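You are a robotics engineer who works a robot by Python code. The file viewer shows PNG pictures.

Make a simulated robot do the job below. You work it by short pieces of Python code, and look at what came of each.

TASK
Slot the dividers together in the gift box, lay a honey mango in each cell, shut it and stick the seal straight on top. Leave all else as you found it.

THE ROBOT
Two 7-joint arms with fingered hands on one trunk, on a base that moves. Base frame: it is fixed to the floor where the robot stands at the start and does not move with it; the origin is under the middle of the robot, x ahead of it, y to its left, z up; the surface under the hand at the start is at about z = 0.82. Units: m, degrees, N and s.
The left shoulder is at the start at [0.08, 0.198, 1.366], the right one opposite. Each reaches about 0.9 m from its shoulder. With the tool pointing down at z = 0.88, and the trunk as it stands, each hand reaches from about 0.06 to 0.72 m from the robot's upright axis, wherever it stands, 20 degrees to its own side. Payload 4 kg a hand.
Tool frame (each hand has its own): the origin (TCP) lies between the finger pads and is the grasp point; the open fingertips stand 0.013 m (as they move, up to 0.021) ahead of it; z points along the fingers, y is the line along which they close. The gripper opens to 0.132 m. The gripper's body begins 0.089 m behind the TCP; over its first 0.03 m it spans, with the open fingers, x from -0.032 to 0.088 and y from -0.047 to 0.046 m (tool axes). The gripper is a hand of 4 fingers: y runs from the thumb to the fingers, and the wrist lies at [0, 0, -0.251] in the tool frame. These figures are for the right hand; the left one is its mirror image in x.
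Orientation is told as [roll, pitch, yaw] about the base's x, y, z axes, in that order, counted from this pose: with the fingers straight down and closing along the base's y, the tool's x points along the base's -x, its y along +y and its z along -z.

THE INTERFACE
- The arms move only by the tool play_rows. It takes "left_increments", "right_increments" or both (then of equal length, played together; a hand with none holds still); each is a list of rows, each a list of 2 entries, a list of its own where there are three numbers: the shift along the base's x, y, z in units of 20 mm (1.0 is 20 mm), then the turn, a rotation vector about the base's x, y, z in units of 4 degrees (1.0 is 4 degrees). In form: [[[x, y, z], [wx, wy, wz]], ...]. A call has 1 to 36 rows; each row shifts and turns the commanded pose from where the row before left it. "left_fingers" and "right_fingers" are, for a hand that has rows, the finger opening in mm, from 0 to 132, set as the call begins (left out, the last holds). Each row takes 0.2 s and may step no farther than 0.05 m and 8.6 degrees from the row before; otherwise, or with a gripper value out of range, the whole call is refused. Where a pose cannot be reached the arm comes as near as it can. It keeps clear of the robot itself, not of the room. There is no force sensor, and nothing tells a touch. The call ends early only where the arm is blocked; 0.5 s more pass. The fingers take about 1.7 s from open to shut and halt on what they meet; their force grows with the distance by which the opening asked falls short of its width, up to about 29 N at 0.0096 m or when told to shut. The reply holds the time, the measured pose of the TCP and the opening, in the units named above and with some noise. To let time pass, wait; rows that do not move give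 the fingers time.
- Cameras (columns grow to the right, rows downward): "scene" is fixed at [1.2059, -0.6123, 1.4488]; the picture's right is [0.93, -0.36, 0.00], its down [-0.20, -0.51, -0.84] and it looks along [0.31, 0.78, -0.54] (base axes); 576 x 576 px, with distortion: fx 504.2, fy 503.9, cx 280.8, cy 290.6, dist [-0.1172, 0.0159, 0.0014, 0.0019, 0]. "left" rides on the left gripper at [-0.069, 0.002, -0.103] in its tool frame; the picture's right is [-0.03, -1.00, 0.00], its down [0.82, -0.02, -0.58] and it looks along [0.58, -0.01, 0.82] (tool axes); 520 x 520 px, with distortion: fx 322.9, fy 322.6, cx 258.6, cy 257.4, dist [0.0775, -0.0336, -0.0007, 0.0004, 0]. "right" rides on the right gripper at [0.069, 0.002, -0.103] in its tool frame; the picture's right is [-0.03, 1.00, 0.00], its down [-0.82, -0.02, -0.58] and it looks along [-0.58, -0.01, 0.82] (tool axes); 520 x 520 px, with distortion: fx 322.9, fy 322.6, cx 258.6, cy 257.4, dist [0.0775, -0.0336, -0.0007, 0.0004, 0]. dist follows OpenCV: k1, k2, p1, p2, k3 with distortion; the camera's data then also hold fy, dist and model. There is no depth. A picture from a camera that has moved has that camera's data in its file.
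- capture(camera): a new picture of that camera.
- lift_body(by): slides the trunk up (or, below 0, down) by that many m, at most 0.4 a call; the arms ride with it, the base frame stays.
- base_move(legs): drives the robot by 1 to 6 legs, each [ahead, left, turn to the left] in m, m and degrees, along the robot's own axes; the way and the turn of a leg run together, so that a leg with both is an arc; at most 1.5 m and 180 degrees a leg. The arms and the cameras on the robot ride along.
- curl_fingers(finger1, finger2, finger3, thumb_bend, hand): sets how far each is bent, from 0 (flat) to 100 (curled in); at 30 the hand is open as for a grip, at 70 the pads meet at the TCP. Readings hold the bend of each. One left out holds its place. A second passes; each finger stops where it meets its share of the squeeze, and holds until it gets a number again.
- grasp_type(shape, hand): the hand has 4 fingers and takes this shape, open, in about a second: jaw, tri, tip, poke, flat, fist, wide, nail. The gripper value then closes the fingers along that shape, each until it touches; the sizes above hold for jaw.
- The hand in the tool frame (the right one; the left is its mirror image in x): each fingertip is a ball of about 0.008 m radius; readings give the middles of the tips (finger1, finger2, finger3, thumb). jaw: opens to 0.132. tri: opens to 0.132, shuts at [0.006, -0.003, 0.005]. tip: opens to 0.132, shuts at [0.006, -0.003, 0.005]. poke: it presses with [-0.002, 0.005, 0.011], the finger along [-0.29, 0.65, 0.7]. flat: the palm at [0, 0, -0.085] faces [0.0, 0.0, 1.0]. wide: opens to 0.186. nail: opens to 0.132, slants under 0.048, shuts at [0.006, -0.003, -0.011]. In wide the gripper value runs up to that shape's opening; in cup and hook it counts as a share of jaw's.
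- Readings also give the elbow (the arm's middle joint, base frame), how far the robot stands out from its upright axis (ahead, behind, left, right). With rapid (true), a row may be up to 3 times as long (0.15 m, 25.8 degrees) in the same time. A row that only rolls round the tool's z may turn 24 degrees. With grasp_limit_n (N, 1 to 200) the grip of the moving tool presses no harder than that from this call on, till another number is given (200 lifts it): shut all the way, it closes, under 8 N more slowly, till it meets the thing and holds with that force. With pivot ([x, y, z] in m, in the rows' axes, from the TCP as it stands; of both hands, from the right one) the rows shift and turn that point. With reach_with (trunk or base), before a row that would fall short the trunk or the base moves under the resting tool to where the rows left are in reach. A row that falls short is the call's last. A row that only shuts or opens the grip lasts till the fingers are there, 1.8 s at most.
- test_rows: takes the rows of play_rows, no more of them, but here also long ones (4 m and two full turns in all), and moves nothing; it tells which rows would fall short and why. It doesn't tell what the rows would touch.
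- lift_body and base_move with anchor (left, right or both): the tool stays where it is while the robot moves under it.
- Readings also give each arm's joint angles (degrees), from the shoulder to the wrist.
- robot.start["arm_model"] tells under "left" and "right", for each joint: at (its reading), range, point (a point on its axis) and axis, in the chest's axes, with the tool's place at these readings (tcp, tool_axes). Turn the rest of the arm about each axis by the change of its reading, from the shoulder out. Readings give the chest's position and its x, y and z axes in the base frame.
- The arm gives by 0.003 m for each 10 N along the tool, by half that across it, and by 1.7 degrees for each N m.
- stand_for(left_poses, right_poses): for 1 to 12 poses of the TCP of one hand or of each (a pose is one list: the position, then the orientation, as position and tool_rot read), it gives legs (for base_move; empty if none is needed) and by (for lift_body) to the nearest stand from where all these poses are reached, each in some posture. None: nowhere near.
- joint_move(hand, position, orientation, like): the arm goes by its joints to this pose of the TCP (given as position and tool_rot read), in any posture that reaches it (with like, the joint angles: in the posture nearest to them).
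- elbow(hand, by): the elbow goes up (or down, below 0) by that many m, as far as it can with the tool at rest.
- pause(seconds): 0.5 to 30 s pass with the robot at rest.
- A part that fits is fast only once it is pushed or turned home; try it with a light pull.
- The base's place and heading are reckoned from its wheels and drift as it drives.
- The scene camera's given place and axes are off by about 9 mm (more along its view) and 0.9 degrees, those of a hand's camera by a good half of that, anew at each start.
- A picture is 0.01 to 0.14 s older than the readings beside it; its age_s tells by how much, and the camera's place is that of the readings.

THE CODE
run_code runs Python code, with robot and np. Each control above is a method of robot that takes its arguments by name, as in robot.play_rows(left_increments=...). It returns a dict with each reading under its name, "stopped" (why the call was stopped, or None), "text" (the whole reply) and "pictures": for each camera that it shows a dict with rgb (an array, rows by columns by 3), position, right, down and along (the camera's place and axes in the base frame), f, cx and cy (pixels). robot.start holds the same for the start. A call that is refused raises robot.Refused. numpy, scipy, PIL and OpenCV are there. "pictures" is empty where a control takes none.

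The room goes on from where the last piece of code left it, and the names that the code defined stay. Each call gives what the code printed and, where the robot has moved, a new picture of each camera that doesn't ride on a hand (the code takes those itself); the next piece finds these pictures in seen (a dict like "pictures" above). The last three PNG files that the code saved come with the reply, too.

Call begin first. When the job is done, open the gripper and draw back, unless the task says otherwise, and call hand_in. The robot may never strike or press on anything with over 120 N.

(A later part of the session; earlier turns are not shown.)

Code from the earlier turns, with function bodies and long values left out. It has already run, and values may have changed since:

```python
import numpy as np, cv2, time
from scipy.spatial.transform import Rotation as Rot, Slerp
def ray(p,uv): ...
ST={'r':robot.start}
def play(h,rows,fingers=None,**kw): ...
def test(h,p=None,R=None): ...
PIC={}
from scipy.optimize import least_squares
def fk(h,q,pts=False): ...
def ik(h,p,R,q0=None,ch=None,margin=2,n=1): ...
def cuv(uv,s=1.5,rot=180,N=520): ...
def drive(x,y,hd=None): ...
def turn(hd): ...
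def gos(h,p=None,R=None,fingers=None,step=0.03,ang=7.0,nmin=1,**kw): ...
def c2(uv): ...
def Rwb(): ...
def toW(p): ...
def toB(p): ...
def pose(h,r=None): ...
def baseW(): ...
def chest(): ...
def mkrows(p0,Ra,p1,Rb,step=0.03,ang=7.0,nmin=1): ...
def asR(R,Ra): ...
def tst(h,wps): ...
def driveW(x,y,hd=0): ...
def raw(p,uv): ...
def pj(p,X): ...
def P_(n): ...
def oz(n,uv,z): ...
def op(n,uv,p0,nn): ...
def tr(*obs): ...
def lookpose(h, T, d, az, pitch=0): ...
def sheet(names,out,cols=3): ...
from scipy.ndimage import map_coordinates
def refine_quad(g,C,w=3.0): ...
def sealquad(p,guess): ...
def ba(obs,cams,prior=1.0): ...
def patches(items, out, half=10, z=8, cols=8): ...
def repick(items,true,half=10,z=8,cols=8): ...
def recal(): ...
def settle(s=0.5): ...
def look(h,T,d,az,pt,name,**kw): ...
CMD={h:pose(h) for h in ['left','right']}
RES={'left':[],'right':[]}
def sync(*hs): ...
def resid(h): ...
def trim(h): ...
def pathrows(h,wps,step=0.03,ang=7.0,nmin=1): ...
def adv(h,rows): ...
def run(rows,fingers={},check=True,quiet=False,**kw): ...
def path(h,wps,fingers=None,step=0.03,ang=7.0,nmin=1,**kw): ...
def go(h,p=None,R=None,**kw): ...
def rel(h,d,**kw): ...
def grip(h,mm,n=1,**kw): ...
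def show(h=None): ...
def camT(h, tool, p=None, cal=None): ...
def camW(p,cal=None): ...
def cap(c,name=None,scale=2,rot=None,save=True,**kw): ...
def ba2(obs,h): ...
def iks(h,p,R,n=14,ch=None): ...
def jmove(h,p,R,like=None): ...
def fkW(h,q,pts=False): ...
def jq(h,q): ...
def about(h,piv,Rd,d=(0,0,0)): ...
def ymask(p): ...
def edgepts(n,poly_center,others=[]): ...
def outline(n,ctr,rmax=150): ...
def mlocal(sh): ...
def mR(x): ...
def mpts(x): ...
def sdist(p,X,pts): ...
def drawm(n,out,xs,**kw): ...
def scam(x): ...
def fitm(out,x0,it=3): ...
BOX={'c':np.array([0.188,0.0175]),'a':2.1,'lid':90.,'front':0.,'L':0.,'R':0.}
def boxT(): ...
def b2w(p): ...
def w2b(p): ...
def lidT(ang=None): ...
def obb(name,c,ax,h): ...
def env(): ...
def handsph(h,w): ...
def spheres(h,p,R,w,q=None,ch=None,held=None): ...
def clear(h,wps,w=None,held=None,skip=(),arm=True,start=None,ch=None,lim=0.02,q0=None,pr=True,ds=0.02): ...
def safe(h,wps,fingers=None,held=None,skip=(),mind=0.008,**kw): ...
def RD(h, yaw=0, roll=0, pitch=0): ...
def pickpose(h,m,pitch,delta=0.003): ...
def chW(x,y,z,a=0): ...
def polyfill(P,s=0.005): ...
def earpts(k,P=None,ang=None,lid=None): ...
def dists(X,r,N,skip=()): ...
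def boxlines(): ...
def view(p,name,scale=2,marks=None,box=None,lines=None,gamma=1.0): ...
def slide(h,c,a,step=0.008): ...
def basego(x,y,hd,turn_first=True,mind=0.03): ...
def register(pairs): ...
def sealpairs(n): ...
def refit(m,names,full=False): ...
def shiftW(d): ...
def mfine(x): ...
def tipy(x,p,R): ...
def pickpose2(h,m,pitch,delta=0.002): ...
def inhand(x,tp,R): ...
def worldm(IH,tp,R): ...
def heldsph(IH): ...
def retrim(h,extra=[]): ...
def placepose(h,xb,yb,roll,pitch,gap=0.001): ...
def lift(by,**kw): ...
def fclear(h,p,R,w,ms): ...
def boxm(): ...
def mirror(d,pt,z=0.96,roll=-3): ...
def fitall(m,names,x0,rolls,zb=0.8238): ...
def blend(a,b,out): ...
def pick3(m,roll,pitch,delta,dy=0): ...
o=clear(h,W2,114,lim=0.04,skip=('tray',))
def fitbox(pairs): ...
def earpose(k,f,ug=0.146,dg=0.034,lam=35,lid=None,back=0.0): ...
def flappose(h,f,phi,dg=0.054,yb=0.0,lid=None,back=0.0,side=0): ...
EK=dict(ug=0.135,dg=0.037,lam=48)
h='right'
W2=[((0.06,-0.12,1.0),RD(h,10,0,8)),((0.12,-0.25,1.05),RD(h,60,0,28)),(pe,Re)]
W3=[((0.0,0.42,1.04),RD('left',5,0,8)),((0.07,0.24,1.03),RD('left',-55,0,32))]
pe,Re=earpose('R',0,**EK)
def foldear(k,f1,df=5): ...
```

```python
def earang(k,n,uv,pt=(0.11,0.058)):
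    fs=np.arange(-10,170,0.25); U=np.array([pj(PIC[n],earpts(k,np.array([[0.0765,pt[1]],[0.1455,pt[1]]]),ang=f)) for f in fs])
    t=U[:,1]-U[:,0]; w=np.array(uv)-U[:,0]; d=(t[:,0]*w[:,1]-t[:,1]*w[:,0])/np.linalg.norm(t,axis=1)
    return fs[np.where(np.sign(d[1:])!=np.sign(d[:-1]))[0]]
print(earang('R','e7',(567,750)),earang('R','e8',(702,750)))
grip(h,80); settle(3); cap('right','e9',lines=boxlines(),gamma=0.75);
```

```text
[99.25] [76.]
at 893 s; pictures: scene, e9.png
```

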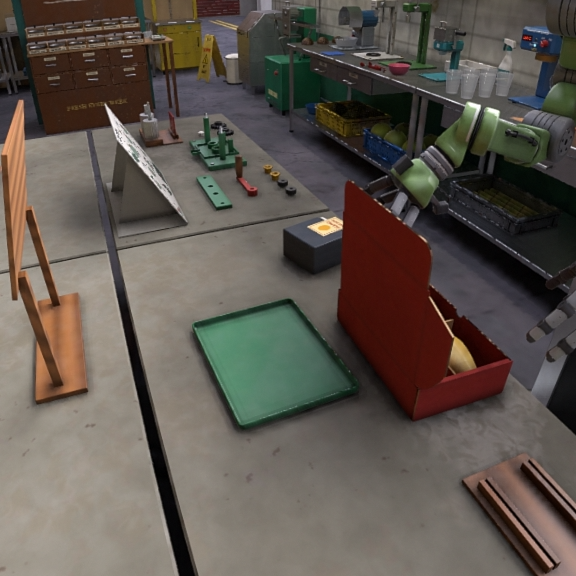

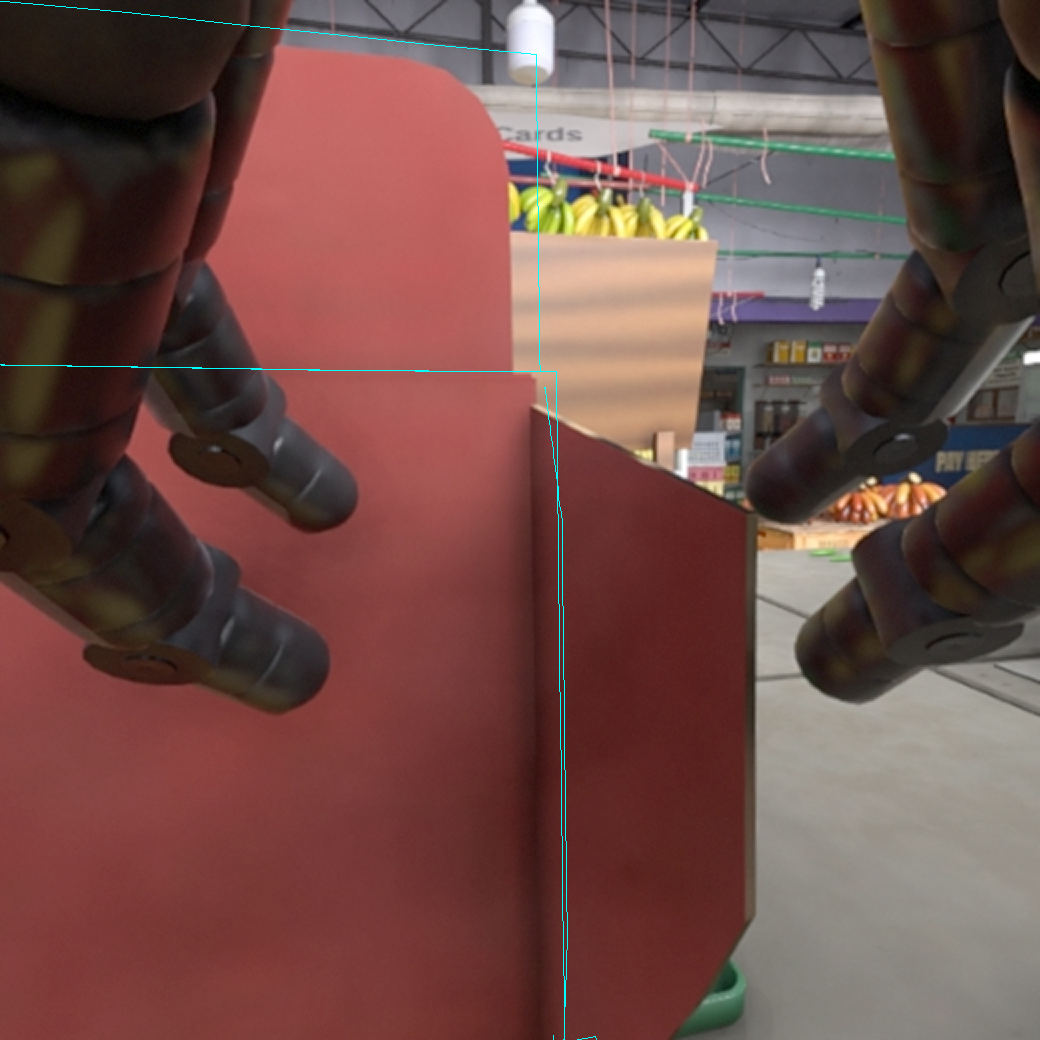

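```python
LW=0.1335; BOX['lid']=91.8
print([earang('R',n,uv) for n,uv in [('e7',(567,750)),('e8',(702,750)),('e9',(750,750))]])
for EK2 in (dict(ug=0.135,dg=0.037,lam=48),dict(ug=0.128,dg=0.040,lam=55),dict(ug=0.125,dg=0.043,lam=62)):
    q=np.array(ST['r']['right_joint angles']); print(EK2)
    for f in (65,90,120,130,140):
        p,R=earpose('R',f,**EK2); e,ea,q=ik('right',p,R,q0=q,margin=1)
        D=dists(*spheres('right',p,R,3,q),skip=('earR',)); ks=sorted(D,key=lambda k:D[k][0])[:2]; print(f"{f}: e{e*1000:.0f}/{ea:.0f} {np.round(q).astype(int)}",[(k,round(D[k][0]*1000),D[k][1]) for k in ks],np.round(p-0.251*R[:,2],3))
```

```text
[array([96.25]), array([72.]), array([ 0.75, 59.  ])]
{'ug': 0.135, 'dg': 0.037, 'lam': 48}
65: e0/0 [  5 -27  63  75  46 -83 -93] [('lid', 16, 'finger'), ('front', 28, 'finger')] [ 0.029 -0.192  1.208]
90: e0/0 [-11 -29  62  79  12 -80 -54] [('lid', 15, 'finger'), ('front', 27, 'finger')] [ 0.011 -0.096  1.209]
120: e0/0 [ -26  -13   58   65   -8 -101   -6] [('lid', 6, 'finger'), ('front', 14, 'finger')] [0.045 0.017 1.208]
130: e0/0 [ -28   -4   55   57   -9 -109    8] [('lid', -1, 'finger'), ('front', 6, 'finger')] [0.069 0.049 1.207]
140: e0/0 [ -30    6   51   48   -8 -117   22] [('lid', -8, 'finger'), ('front', -4, 'finger')] [0.097 0.076 1.206]
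{'ug': 0.128, 'dg': 0.04, 'lam': 55}
65: e0/0 [   7  -29   57   80   48  -73 -102] [('lid', 20, 'finger'), ('front', 35, 'finger')] [ 0.008 -0.201  1.177]
90: e0/0 [-12 -30  54  86   5 -68 -55] [('lid', 20, 'finger'), ('front', 35, 'finger')] [-0.012 -0.095  1.178]
120: e0/0 [-29 -13  49  71 -17 -96  -4] [('lid', 10, 'finger'), ('front', 23, 'finger')] [0.025 0.029 1.177]
130: e0/0 [ -31   -3   47   63  -17 -105   10] [('lid', 3, 'finger'), ('front', 15, 'finger')] [0.051 0.064 1.176]
140: e0/0 [ -32    7   43   53  -16 -115   23] [('lid', -5, 'finger'), ('front', 5, 'finger')] [0.083 0.094 1.175]
{'ug': 0.125, 'dg': 0.043, 'lam': 62}
65: e0/0 [   9  -31   52   84   52  -63 -111] [('lid', 25, 'finger'), ('front', 40, 'finger')] [-0.011 -0.209  1.148]
90: e0/0 [-13 -31  46  92  -2 -57 -55] [('lid', 25, 'finger'), ('front', 39, 'finger')] [-0.033 -0.094  1.149]
120: e0/0 [-31 -11  40  76 -26 -91  -1] [('lid', 15, 'finger'), ('front', 29, 'finger')] [0.007 0.039 1.148]
130: e0/0 [ -34   -2   38   67  -26 -103   12] [('lid', 7, 'finger'), ('front', 23, 'finger')] [0.036 0.077 1.147]
140: e0/0 [ -35    9   33   57  -24 -113   26] [('lid', -1, 'finger'), ('front', 12, 'finger')] [0.07  0.109 1.146]
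at 893 s; pictures: none, as the robot has not moved
```

```python
cap('left','e9l',save=False)
EK=dict(ug=0.125,dg=0.044,lam=60)
p,R=earpose('R',80,**EK); p2,R2=earpose('R',61,**EK)
print(tst(h,[(p,R),(p2,R2)])); safe(h,[(p,R),(p2,R2)],skip=('earR',),step=0.01,ang=4); BOX['R']=61; settle(); cap('right','e10',lines=boxlines(),gamma=0.75)
grip(h,0,grasp_limit_n=12)
foldear('R',122,df=3.5); settle(2.0); show('right'); cap('right','e11',lines=boxlines(),gamma=0.75); cap('left','e11l',lines=boxlines(),gamma=0.75);
```

```text
every row is in reach
right near {'lid': (15, 'finger', 0)} 
right [ 0.1919 -0.0749  1.024 ] [ -2.3 -58.4 -31.5] w 0.0 bend [70.0, 70.0, 71.0, 70.0] res [-0.5  0.6 -0.2 -0.2  0.2  0.2] q [-32.1, -17.1, 56.9, 61.7, -26.3, -91.8, 3.5]
at 905 s; pictures: scene, e10.png, e11.png, e11l.png
```

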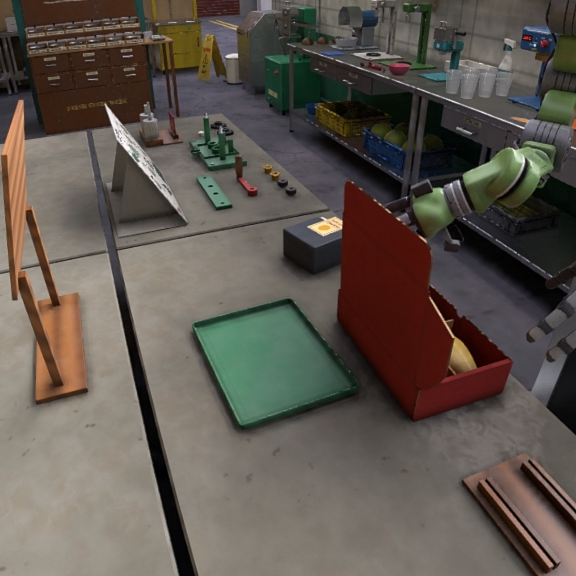

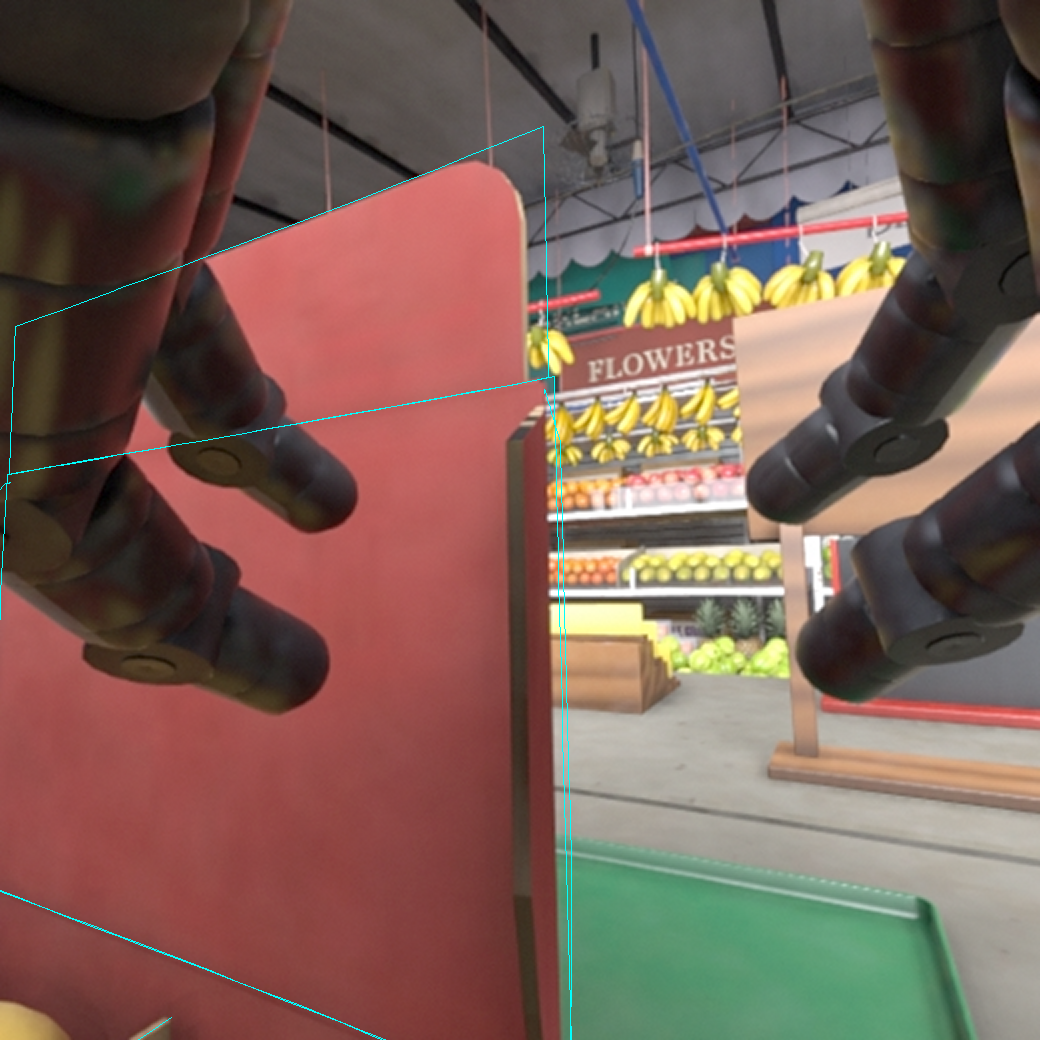

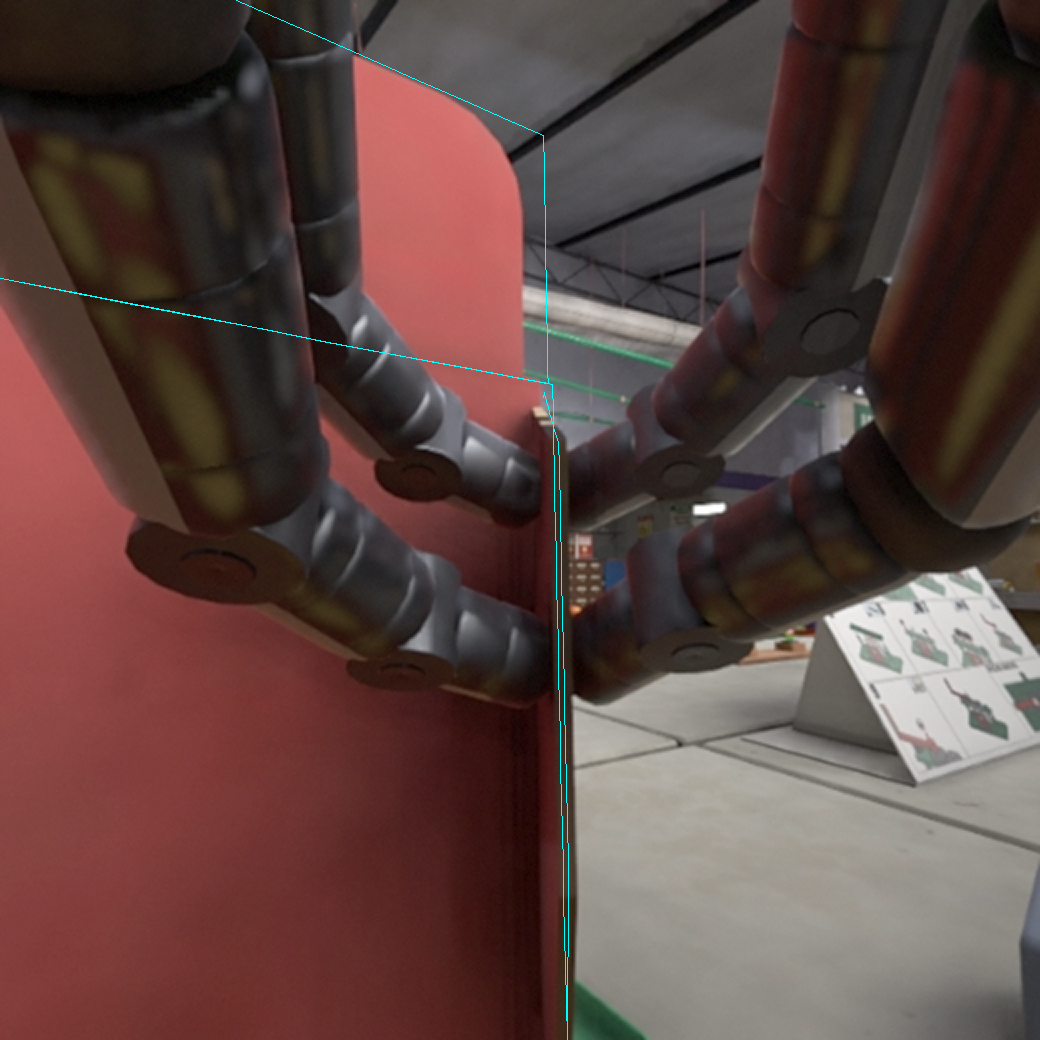

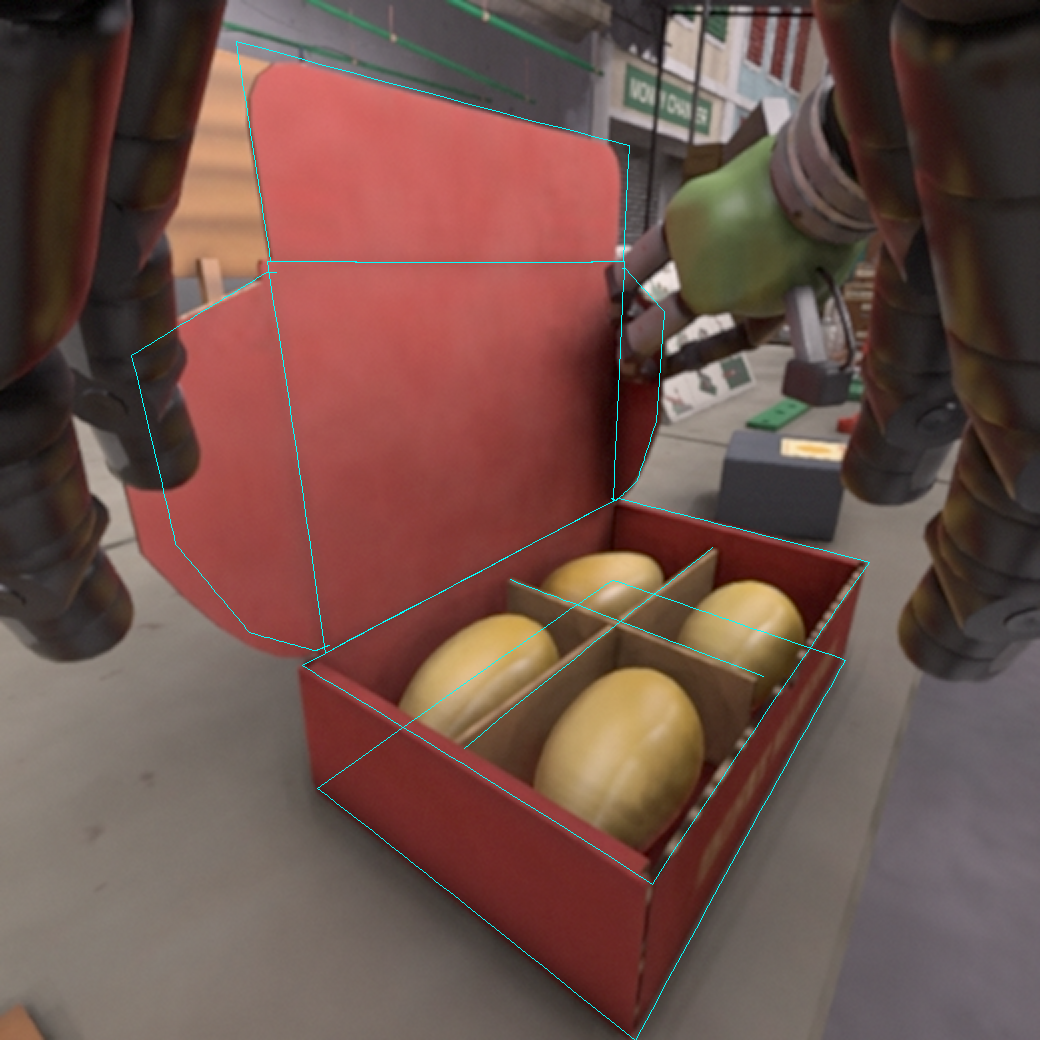

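```python
foldear('R',88,df=4); grip(h,60); settle(2.0); cap('right','e12',lines=boxlines(),gamma=0.75); cap('left','e12l',lines=boxlines(),gamma=0.75);
```

```text
at 911 s; pictures: scene, e12.png, e12l.png
```

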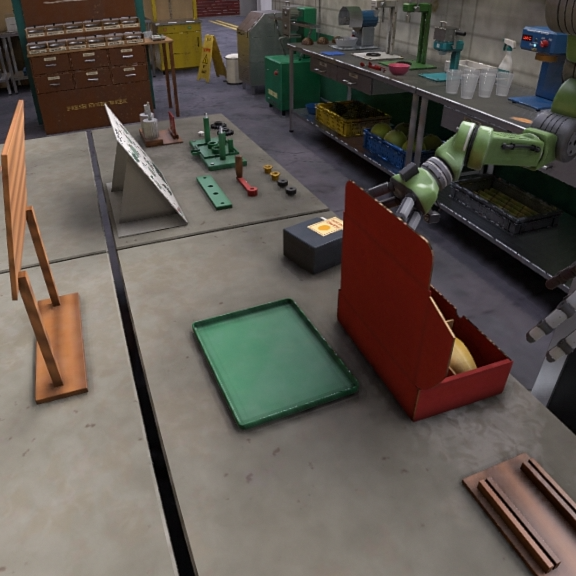

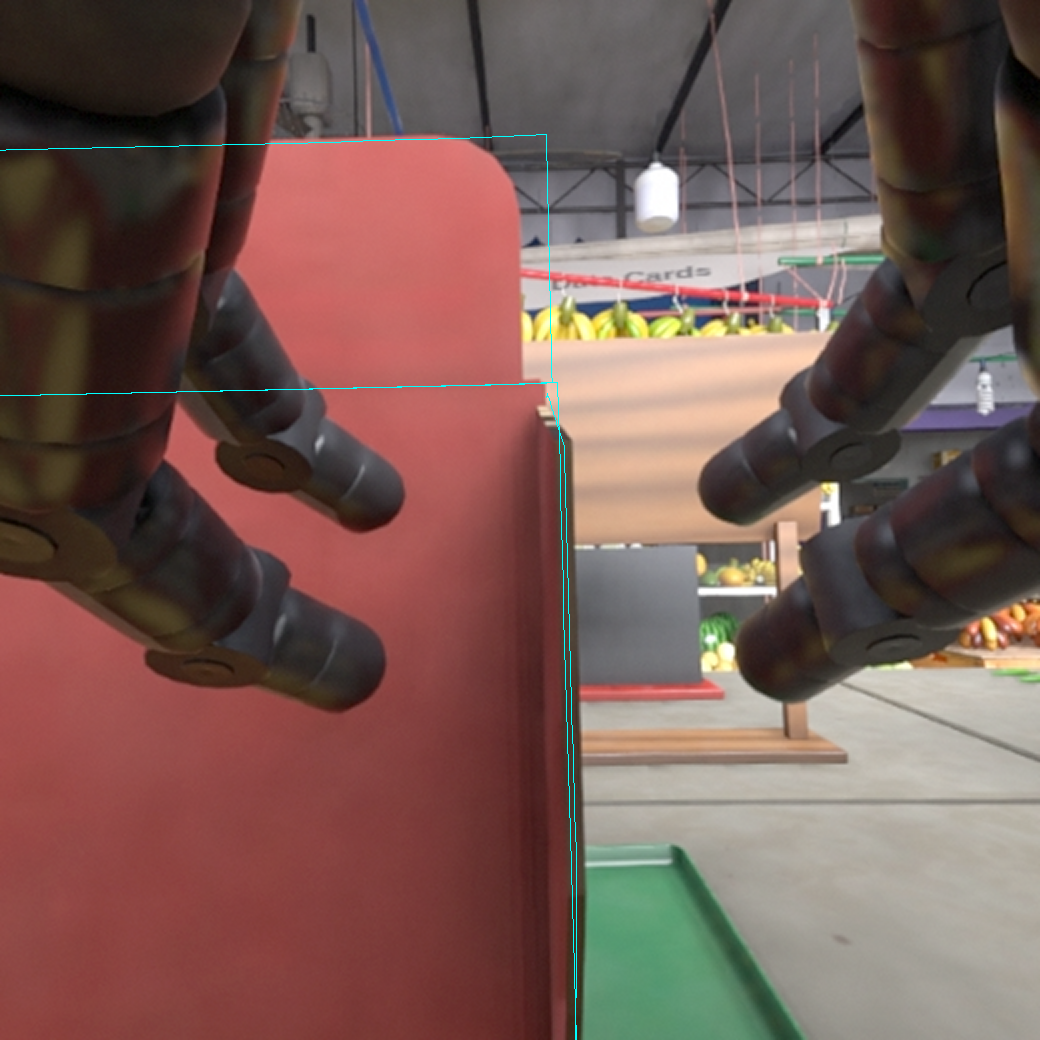

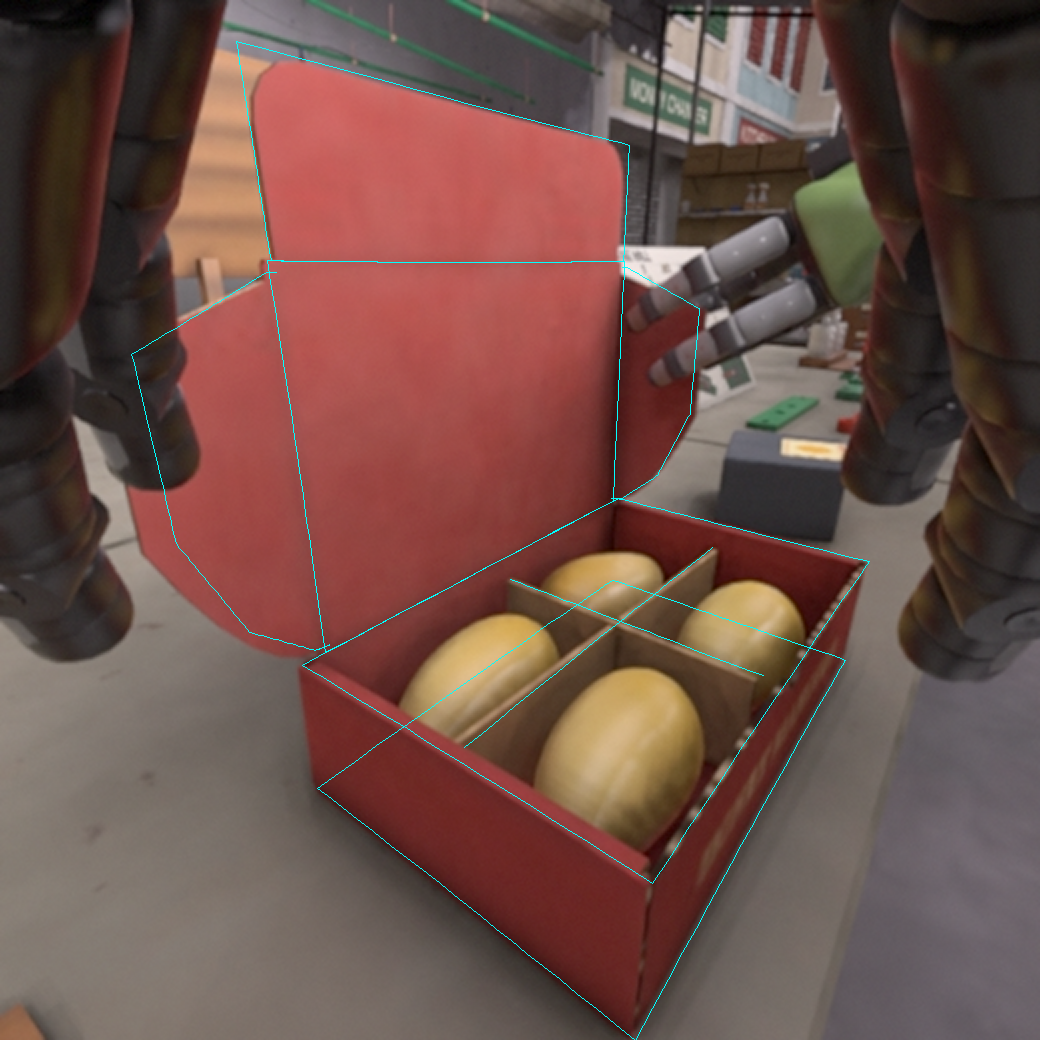

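```python
BOX['R']=86.5
for uv in [(141,552),(228,634),(290,657),(322,652)]:
    X=op('e12l',uv,lidT()[0],lidT()[3]); H_,u_,y_,n_=lidT(); print(uv,(X-H_)@u_,(X-H_)@y_-LW)
p,R=earpose('R',88,back=0.06,**EK); safe('right',[(p,R)],skip=('earR',)); 
W2=[((0.07,-0.18,1.03),RD('right',52,0,32))]; print(tst('right',W2)); safe('right',W2,fingers=132)
h='left'; EK=dict(ug=0.125,dg=0.045,lam=57); pe,Re=earpose('L',0,back=0.06,**EK)
W3=[((0.13,0.30,1.05),RD(h,-70,0,42)),(pe,Re)]
print(tst(h,W3+[earpose('L',f,**EK) for f in (0,15,30,45,60,75,90,105,122)]))
safe(h,W3,fingers=44); settle(); show(); cap('left','f1',lines=boxlines(),gamma=0.75); cap('right','f1r',lines=boxlines(),gamma=0.75);
```

```text
(141, 552) 0.07756347414133397 0.07008594929942846
(228, 634) 0.031695996052145 0.046035785604485735
(290, 657) 0.007279706021446302 0.020994529476143636
(322, 652) 0.0014179598067836374 0.004647272497620092
right near {} 
every row is in reach
right near {} 
right near {} 
STOPPED: stopped in row 5 (right hand): the arm was blocked (arm near the robot's body); the commanded pose is now the measured one
off aim right [ 42.4  53.   18.8   8.2 -17.  -35.1]
t: 914.4
left_position: [1.884, -0.2504, 1.0303]
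left_tool_rot: [-0.1, 31.7, -59.8]
left_gripper_width: 0.1318
left_shape: jaw
left_bend: [30.0, 30.0, 30.0, 30.0]
left_fingertips: [[-0.0174, 0.0737, 0.0054], [0.0178, 0.0738, 0.0051], [0.018, -0.074, 0.0055], [-0.0169, -0.0737, 0.0057]]
left_joint angles: [20.2, -37.7, 82.3, 70.3, 79.0, -130.4, -107.6]
left_elbow: [2.2359, -0.2837, 1.1464]
right_position: [1.8713, 0.118, 1.0488]
right_tool_rot: [-4.2, -50.3, -165.4]
right_gripper_width: 0.1312
right_shape: jaw
right_bend: [30.0, 30.0, 29.0, 30.0]
right_fingertips: [[0.019, 0.0737, 0.0052], [-0.
Traceback (most recent call last):
  File "code182", line 5, in <module>
    W2=[((0.07,-0.18,1.03),RD('right',52,0,32))]; print(tst('right',W2)); safe('right',W2,fingers=132)
                                                                          ~~~~^^^^^^^^^^^^^^^^^^^^^^^^
RuntimeError: stopped: stopped in row 5 (right hand): the arm was blocked (arm near the robot's body); the commanded pose is now the measured one
at 914 s; pictures: scene
```

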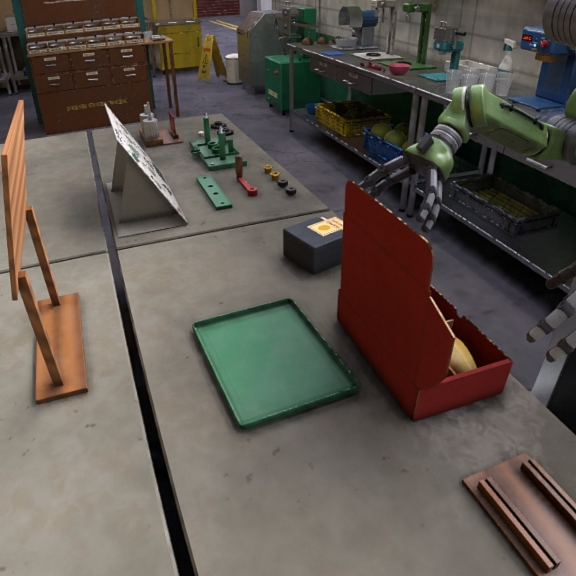

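```python
show()
def qs(h,wps):
    q=np.array(ST['r'][h+'_joint angles'],float); p0,Ra=CMD[h]; out=[]
    for p,R in wps:
        p=np.array(p,float); rv=Rot.from_matrix(R@Ra.T).as_rotvec()
        for t in (0.33,0.67,1):
            e,ea,q=ik(h,p0+(p-p0)*t,Rot.from_rotvec(rv*t).as_matrix()@Ra,q0=q,margin=0); out.append(np.r_[q,e*1000])
        p0,Ra=p,R
    out=np.array(out); print('q2',np.round(out[:,1]).astype(int),'last',np.round(out[-1]).astype(int),'miss',out[:,7].max().round(1))
    return out
W2=[((0.115,-0.15,1.04),RD('right',25,0,32)),((0.085,-0.18,1.03),RD('right',55,0,28))]; qs('right',W2); print(tst('right',W2)); clear('right',W2,132)
```

```text
left [0.0692 0.2391 1.0303] [ -0.1  31.7 125. ] w 0.1318 bend [30.0, 30.0, 30.0, 30.0] res [-0.8 -0.9  0.3  0.3  0.1  0. ] q [20.2, -37.7, 82.3, 70.3, 79.0, -130.4, -107.6]
right [ 0.1124 -0.127   1.0488] [ -4.2 -50.3  19.4] w 0.1312 bend [30.0, 30.0, 29.0, 30.0] res [0. 0. 0. 0. 0. 0.] q [2.3, -51.3, 66.7, 98.6, 35.3, -77.2, -87.8]
baseW [-0.3971  0.0315  0.3671] trunk [-0.785, 0.055] t 914.4
q2 [-48 -44 -40 -38 -36 -33] last [  19  -33   84   64   76 -131 -106    0] miss 0.0
every row is in reach
right near {}
at 914 s; pictures: scene
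```

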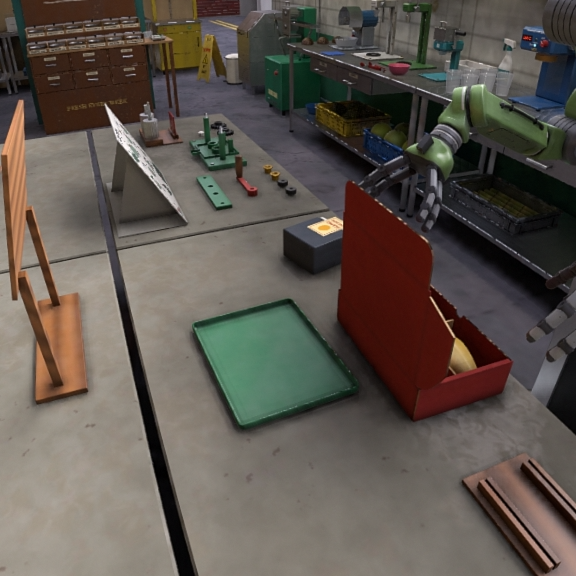

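```python
EARP=np.array([[0.0015,0],[0.007,0.02],[0.031,0.045],[0.0775,0.067],[0.143,0.067],[0.168,0.004],[0.168,0]]); EARG=polyfill(EARP)
safe('right',W2,step=0.015,ang=4); settle(); retrim('right')
h='left'; EK=dict(ug=0.122,dg=0.046,lam=57); pe,Re=earpose('L',0,back=0.06,**EK)
W3=[((0.13,0.30,1.05),RD(h,-70,0,42)),(pe,Re)]
WF_=[earpose('L',f,**EK) for f in (0,15,30,45,60,75,90,105,122)]
print(tst(h,W3+WF_)); o=qs(h,W3+WF_); print(np.round(o[:,6]))
safe(h,W3,fingers=44); settle(); show(); cap('left','f1',lines=boxlines(),gamma=0.75); cap('right','f1r',lines=boxlines(),gamma=0.75);
```

```text
right near {} 
STOPPED: stopped in row 7 (right hand): the arm was blocked (arm near the robot's body); the commanded pose is now the measured one
off aim right [ 27.8  34.4  11.1   3.9  -5.  -31.2]
t: 916.2
left_position: [1.8842, -0.2513, 1.0309]
left_tool_rot: [-0.2, 31.7, -59.8]
left_gripper_width: 0.1318
left_shape: jaw
left_bend: [30.0, 30.0, 30.0, 30.0]
left_fingertips: [[-0.0174, 0.0737, 0.0054], [0.0178, 0.0738, 0.0051], [0.018, -0.074, 0.0055], [-0.0169, -0.0737, 0.0057]]
left_joint angles: [20.2, -37.8, 82.3, 70.4, 79.0, -130.5, -107.6]
left_elbow: [2.2359, -0.2837, 1.1464]
right_position: [1.8725, 0.1365, 1.0411]
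right_tool_rot: [-0.2, -34.3, -160.9]
right_gripper_width: 0.1315
right_shape: jaw
right_bend: [30.0, 30.0, 30.0, 30.0]
right_fingertips: [[0.019, 0.0737, 0.0052], [-
Traceback (most recent call last):
  File "code184", line 2, in <module>
    safe('right',W2,step=0.015,ang=4); settle(); retrim('right')
    ~~~~^^^^^^^^^^^^^^^^^^^^^^^^^^^^^
RuntimeError: stopped: stopped in row 7 (right hand): the arm was blocked (arm near the robot's body); the commanded pose is now the measured one
at 916 s; pictures: scene
```

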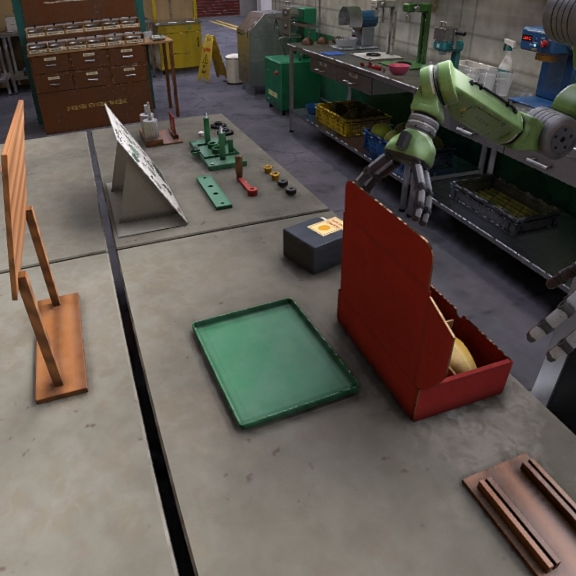

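```python
show('right'); print(toW(ST['r']['right_elbow']),toW(ST['r']['left_elbow']),chest()[0])
W2=[((0.118,-0.165,1.04),RD('right',30,0,20)),((0.10,-0.19,1.03),RD('right',58,0,26))]; o=qs('right',W2); print(np.round(o)); print(tst('right',W2)); clear('right',W2,132)
```

```text
right [ 0.1128 -0.1456  1.0411] [ -0.2 -34.3  23.9] w 0.1315 bend [30.0, 30.0, 30.0, 30.0] res [0. 0. 0. 0. 0. 0.] q [7.6, -42.5, 79.3, 80.9, 50.4, -105.9, -83.8]
[-0.3005 -0.1662  1.14  ] [-0.2843  0.243   1.1464] [-0.3964  0.0313  1.3757]
q2 [-38 -34 -29 -29 -28 -26] last [  18  -26   83   57   76 -134 -107    0] miss 0.0
[[   7.  -38.   82.   74.   52. -113.  -82.    0.]
 [   7.  -34.   84.   67.   54. -120.  -80.    0.]
 [   7.  -29.   86.   60.   56. -126.  -78.    0.]
 [  11.  -29.   85.   61.   63. -127.  -89.    0.]
 [  15.  -28.   84.   60.   69. -130.  -99.    0.]
 [  18.  -26.   83.   57.   76. -134. -107.    0.]]
every row is in reach
right near {}
at 916 s; pictures: scene
```

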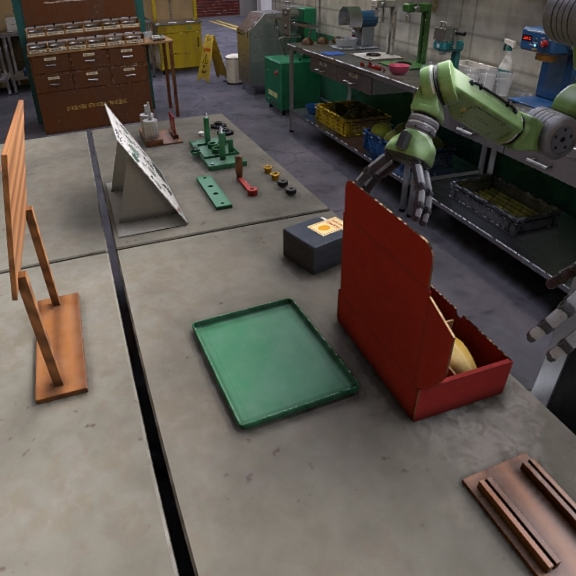

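```python
safe('right',W2); settle(); retrim('right'); show('right')
h='left'; EK=dict(ug=0.122,dg=0.046,lam=57); pe,Re=earpose('L',0,back=0.06,**EK)
W3=[((0.13,0.29,1.05),RD(h,-68,0,38)),(pe,Re)]
WF_=[earpose('L',f,**EK) for f in (0,15,30,45,60,75,90,105,122)]
print(tst(h,W3+WF_)); o=qs(h,W3+WF_); print(np.round(o[:,6]))
```

```text
right near {} 
trim right [ 1.9854 -0.5043  0.8     0.1324  0.0234  0.211 ] 1
right [ 0.102  -0.1905  1.0308] [  0.1 -26.1  58.2] w 0.1315 bend [30.0, 30.0, 30.0, 30.0] res [ 0.  0.  0. -0.  0.  0.] q [18.8, -27.2, 84.9, 56.0, 75.8, -133.6, -108.1]
every row is in reach
q2 [-29 -19  -9   9  31  73  72  71  65  51  43  37  31  26  21  17  13  10   6   3   0  -2  -4  -6  -6  -7  -6  -5  -4  -2   1   4   8] last [ -30    8    9  100  -15 -102   -8    0] miss 1.0
[-112. -115. -118. -124. -133. -153. -154. -154. -149. -136. -130. -126. -123. -120. -118. -115. -113. -111. -108. -105. -101.  -97.  -91.  -85.  -77.  -69.
  -60.  -51.  -42.  -34.  -25.  -16.   -8.]
at 919 s; pictures: scene
```

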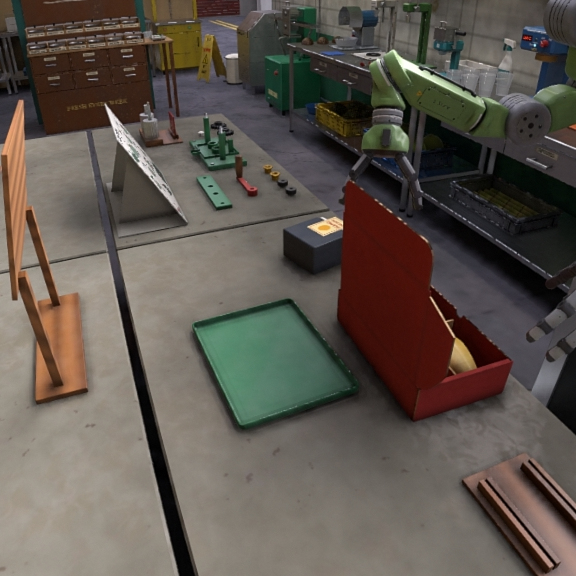

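```python
EK=dict(ug=0.122,dg=0.047,lam=51); pe,Re=earpose('L',0,back=0.05,**EK)
W3=[((0.13,0.29,1.05),RD(h,-68,0,38)),(pe,Re)]
WF_=[earpose('L',f,**EK) for f in (0,15,30,45,60,75,90,105,122)]
print(tst(h,W3+WF_)); o=qs(h,W3+WF_); clear(h,WF_[-2:],3,start=WF_[-3],skip=('earL',),q0=o[-7,:7])
grip(h,44); safe(h,W3); settle(); show('left'); cap('left','f1',lines=boxlines(),gamma=0.75); cap('right','f1r',lines=boxlines(),gamma=0.75);
```

```text
every row is in reach
q2 [-29 -19  -9   8  28  59  56  54  52  40  32  24  18  12   7   2  -3  -7 -10 -14 -17 -19 -22 -23 -24 -24 -24 -23 -22 -20 -17 -13  -9] last [ -28   -9   47   75  -10 -101   -7    0] miss 0.0
left near {'lid': (14, 'finger', 1)} 
left near {} 
left [0.2447 0.2507 1.0505] [ 2.7 50.9 90.4] w 0.045 bend [57.0, 57.0, 57.0, 56.0] res [ 0.5 -3.6 -1.5  0.1 -0.1 -0. ] q [20.3, 54.9, 17.6, 13.4, 96.7, -133.3, -147.3]
at 925 s; pictures: scene, f1.png, f1r.png
```

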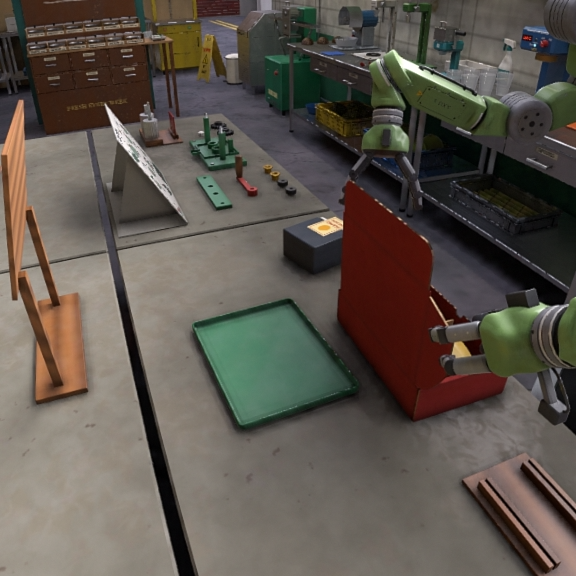

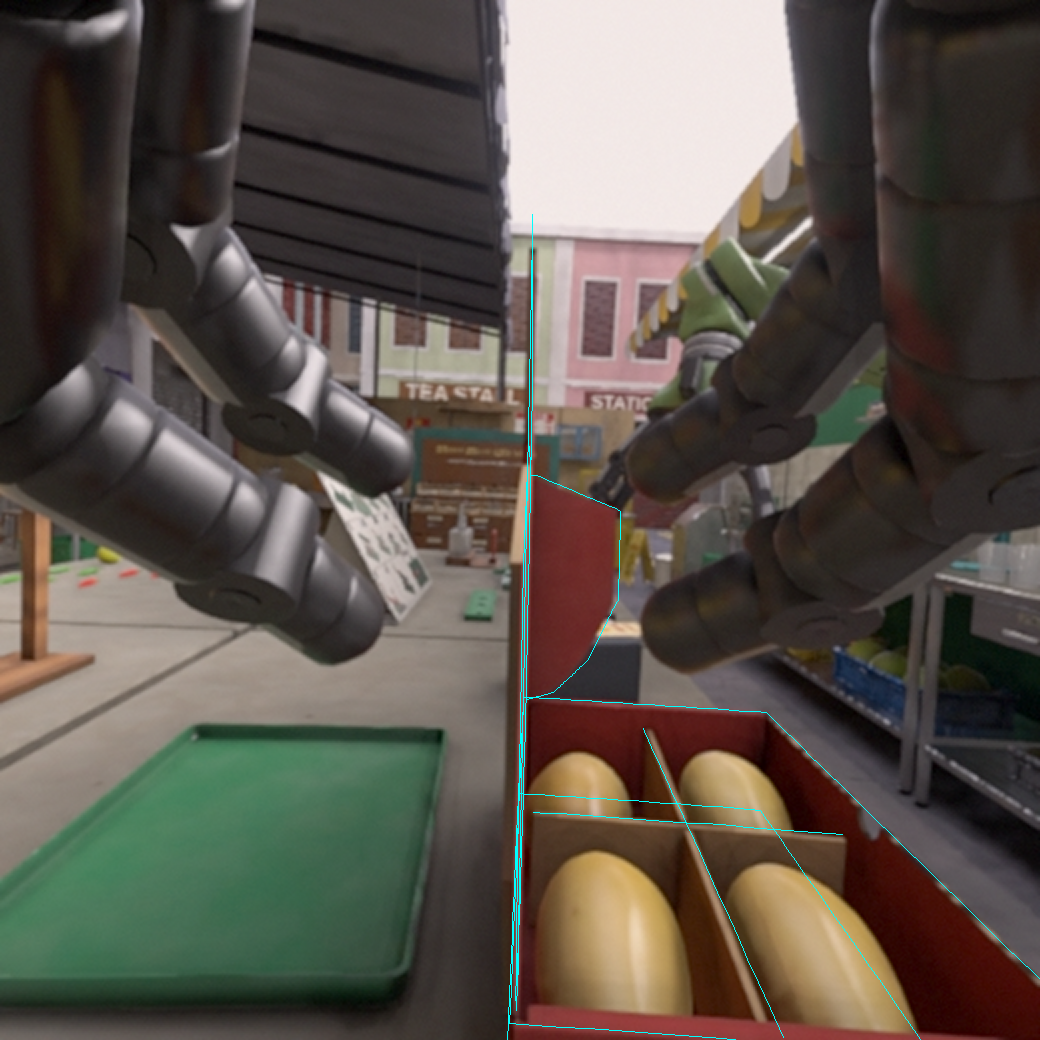

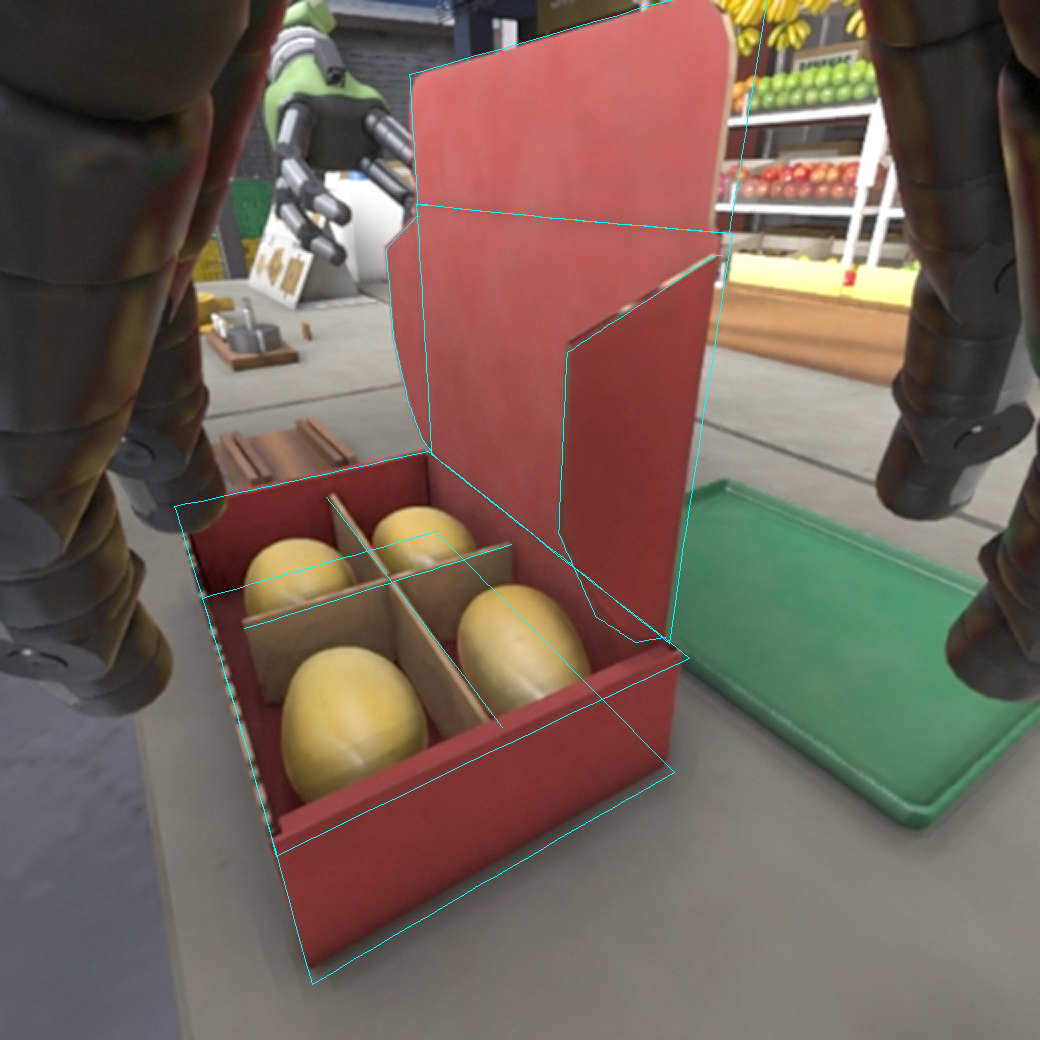

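```python
from scipy.ndimage import gaussian_filter
def redimg(p):
    a=p['rgb'].astype(float); r=(a[...,0]-a[...,1])/(a[...,0]+a[...,1]+20); r=gaussian_filter(r,0.6)
    if p['rot']==180: r=r[::-1,::-1]
    return r
def edgeobs(n,A,B,inside,w=14,m=14,img=redimg,thr=0.02):
    # points of the picture's edge near the model's line A-B; 'inside' is a point on the red side
    p=PIC[n]; I=img(p); out=[]; ui=pj(p,inside)[0]
    for t in np.linspace(0.08,0.92,m):
        X=A+(B-A)*t; u=pj(p,X)[0]; tg=pj(p,X+(B-A)*0.01)[0]-u; nr=np.array([-tg[1],tg[0]])/np.linalg.norm(tg)
        if nr@(ui-u)<0: nr=-nr
        s=np.arange(-w,w+.1,0.5); U=u+s[:,None]*nr
        if U.min()<3 or U.max()>2*I.shape[0]-4: continue
        v=map_coordinates(I,[(U[:,1]-.5)/2,(U[:,0]-.5)/2],order=1); g=gaussian_filter(np.gradient(v),1.5)*2; i=g.argmax()
        if g[i]>thr and 0<i<len(s)-1: out.append(U[i])
    return np.array(out)
def linedist(n,A,B,U):
    p=PIC[n]; o=np.array(p['position']); N=np.cross(A-o,B-o); N/=np.linalg.norm(N)
    return np.array([ray(p,raw(p,u))[1]@N for u in U])*2*p['f']
CO_={'fl':(-.0915,.148),'fr':(-.0915,-.148),'bl':(.0915,.148),'br':(.0915,-.148)}
def bedge(e):
    a,b=e.split('-'); f=lambda s:b2w(list(CO_[s[:2]])+[0.894 if s[2]=='t' else 0.8195]); return f(a),f(b)
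def boxfit(spec):
    for it in range(2):
        O=[(n,e,edgeobs(n,*bedge(e),b2w([0,0,0.857]),w=16 if it==0 else 7)) for n,es in spec for e in es]; O=[o for o in O if len(o[2])>3]
        def f(v):
            BOX.update(c=v[:2].copy(),a=v[2]); return np.concatenate([linedist(n,*bedge(e),U) for n,e,U in O])
        s=least_squares(f,np.r_[BOX['c'],BOX['a']],x_scale=[.001,.001,.3],loss='soft_l1'); f(s.x)
    print('box',np.round(s.x,4),[(n,e,len(U),round(np.median(linedist(n,*bedge(e),U)),1)) for n,e,U in O]); boxm()
B0=dict(BOX)
boxfit([('f1r',['frb-brb','frb-frt','brb-brt','flt-blt'])]); BOX.update(B0)
boxfit([('e12l',['flb-blb','blb-blt','flb-frb','frt-brt','frb-frt'])]); BOX.update(B0)
boxfit([('f1r',['frb-brb','frb-frt','brb-brt','flt-blt']),('e12l',['flb-blb','blb-blt','flb-frb','frt-brt','frb-frt']),('f1',['frt-brt'])])
print(np.round(RES['left'][-6:],1),np.round(RES['right'][-6:],1))
```

```text
box [ 0.1429  0.0397 -1.8511] [('f1r', 'frb-brb', 14, np.float64(-0.1)), ('f1r', 'frb-frt', 14, np.float64(-0.2)), ('f1r', 'brb-brt', 14, np.float64(0.1)), ('f1r', 'flt-blt', 12, np.float64(0.4))]
box [ 0.1449  0.0353 -1.5409] [('e12l', 'flb-blb', 14, np.float64(-0.3)), ('e12l', 'blb-blt', 14, np.float64(-0.0)), ('e12l', 'flb-frb', 14, np.float64(-0.1)), ('e12l', 'frt-brt', 14, np.float64(1.6)), ('e12l', 'frb-frt', 13, np.float64(-0.1))]
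box [ 0.1435  0.037  -2.0761] [('f1r', 'frb-brb', 11, np.float64(-4.6)), ('f1r', 'frb-frt', 14, np.float64(-0.4)), ('f1r', 'brb-brt', 14, np.float64(-4.3)), ('f1r', 'flt-blt', 12, np.float64(-1.2)), ('e12l', 'flb-blb', 13, np.float64(2.3)), ('e12l', 'blb-blt', 14, np.float64(1.2)), ('e12l', 'flb-frb', 14, np.float64(-2.5)), ('e12l', 'frt-brt', 14, np.float64(2.9)), ('e12l', 'frb-frt', 14, np.float64(-3.4)), ('f1', 'frt-brt', 14, np.float64(0.2))]
[[ 0.   0.   0.   0.   0.   0. ]
 [ 0.8 -2.1 -1.   0.3 -0.  -0.1]
 [-1.2 -2.8 -0.1  0.3  0.1  0. ]
 [ 0.9 -3.2 -1.9 -0.  -0.2  0.1]] [[0. 0. 0. 0. 0. 0.]]
at 925 s; pictures: none, as the robot has not moved
```

```python
BOX.update(c=np.array([0.1438,0.037]),a=-1.75); boxm(); LW=0.136
EARP=np.array([[0.0015,0],[0.007,0.018],[0.031,0.042],[0.0775,0.064],[0.143,0.064],[0.168,0.004],[0.168,0]]); EARG=polyfill(EARP)
RES['left']=RES['left'][-3:]+[resid('left')]; trim('left')
EK=dict(ug=0.122,dg=0.045,lam=51)
safe(h,[earpose('L',0,back=0.04,**EK),earpose('L',0,**EK)],step=0.01,skip=('earL',)); settle()
grip(h,0,grasp_limit_n=12); settle(); cap('left','f2',lines=boxlines(),gamma=0.75)
foldear('L',45,df=4); settle(); cap('left','f3',lines=boxlines(),gamma=0.75)
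foldear('L',90,df=4); settle(); show('left'); cap('left','f4',lines=boxlines(),gamma=0.75);
```

```text
trim left [ 0.2651 -2.9166 -1.1427  0.147  -0.0463 -0.0112] 4
left near {} 
left [0.1901 0.1728 1.0244] [ -0.5  49.2 177.7] w 0.0 bend [71.0, 70.0, 71.0, 70.0] res [-2.4  1.2  2.3  0.3 -0.  -0.2] q [-9.5, -32.1, 61.5, 81.3, 13.9, -72.8, -62.2]
at 937 s; pictures: scene, f2.png, f3.png, f4.png
```

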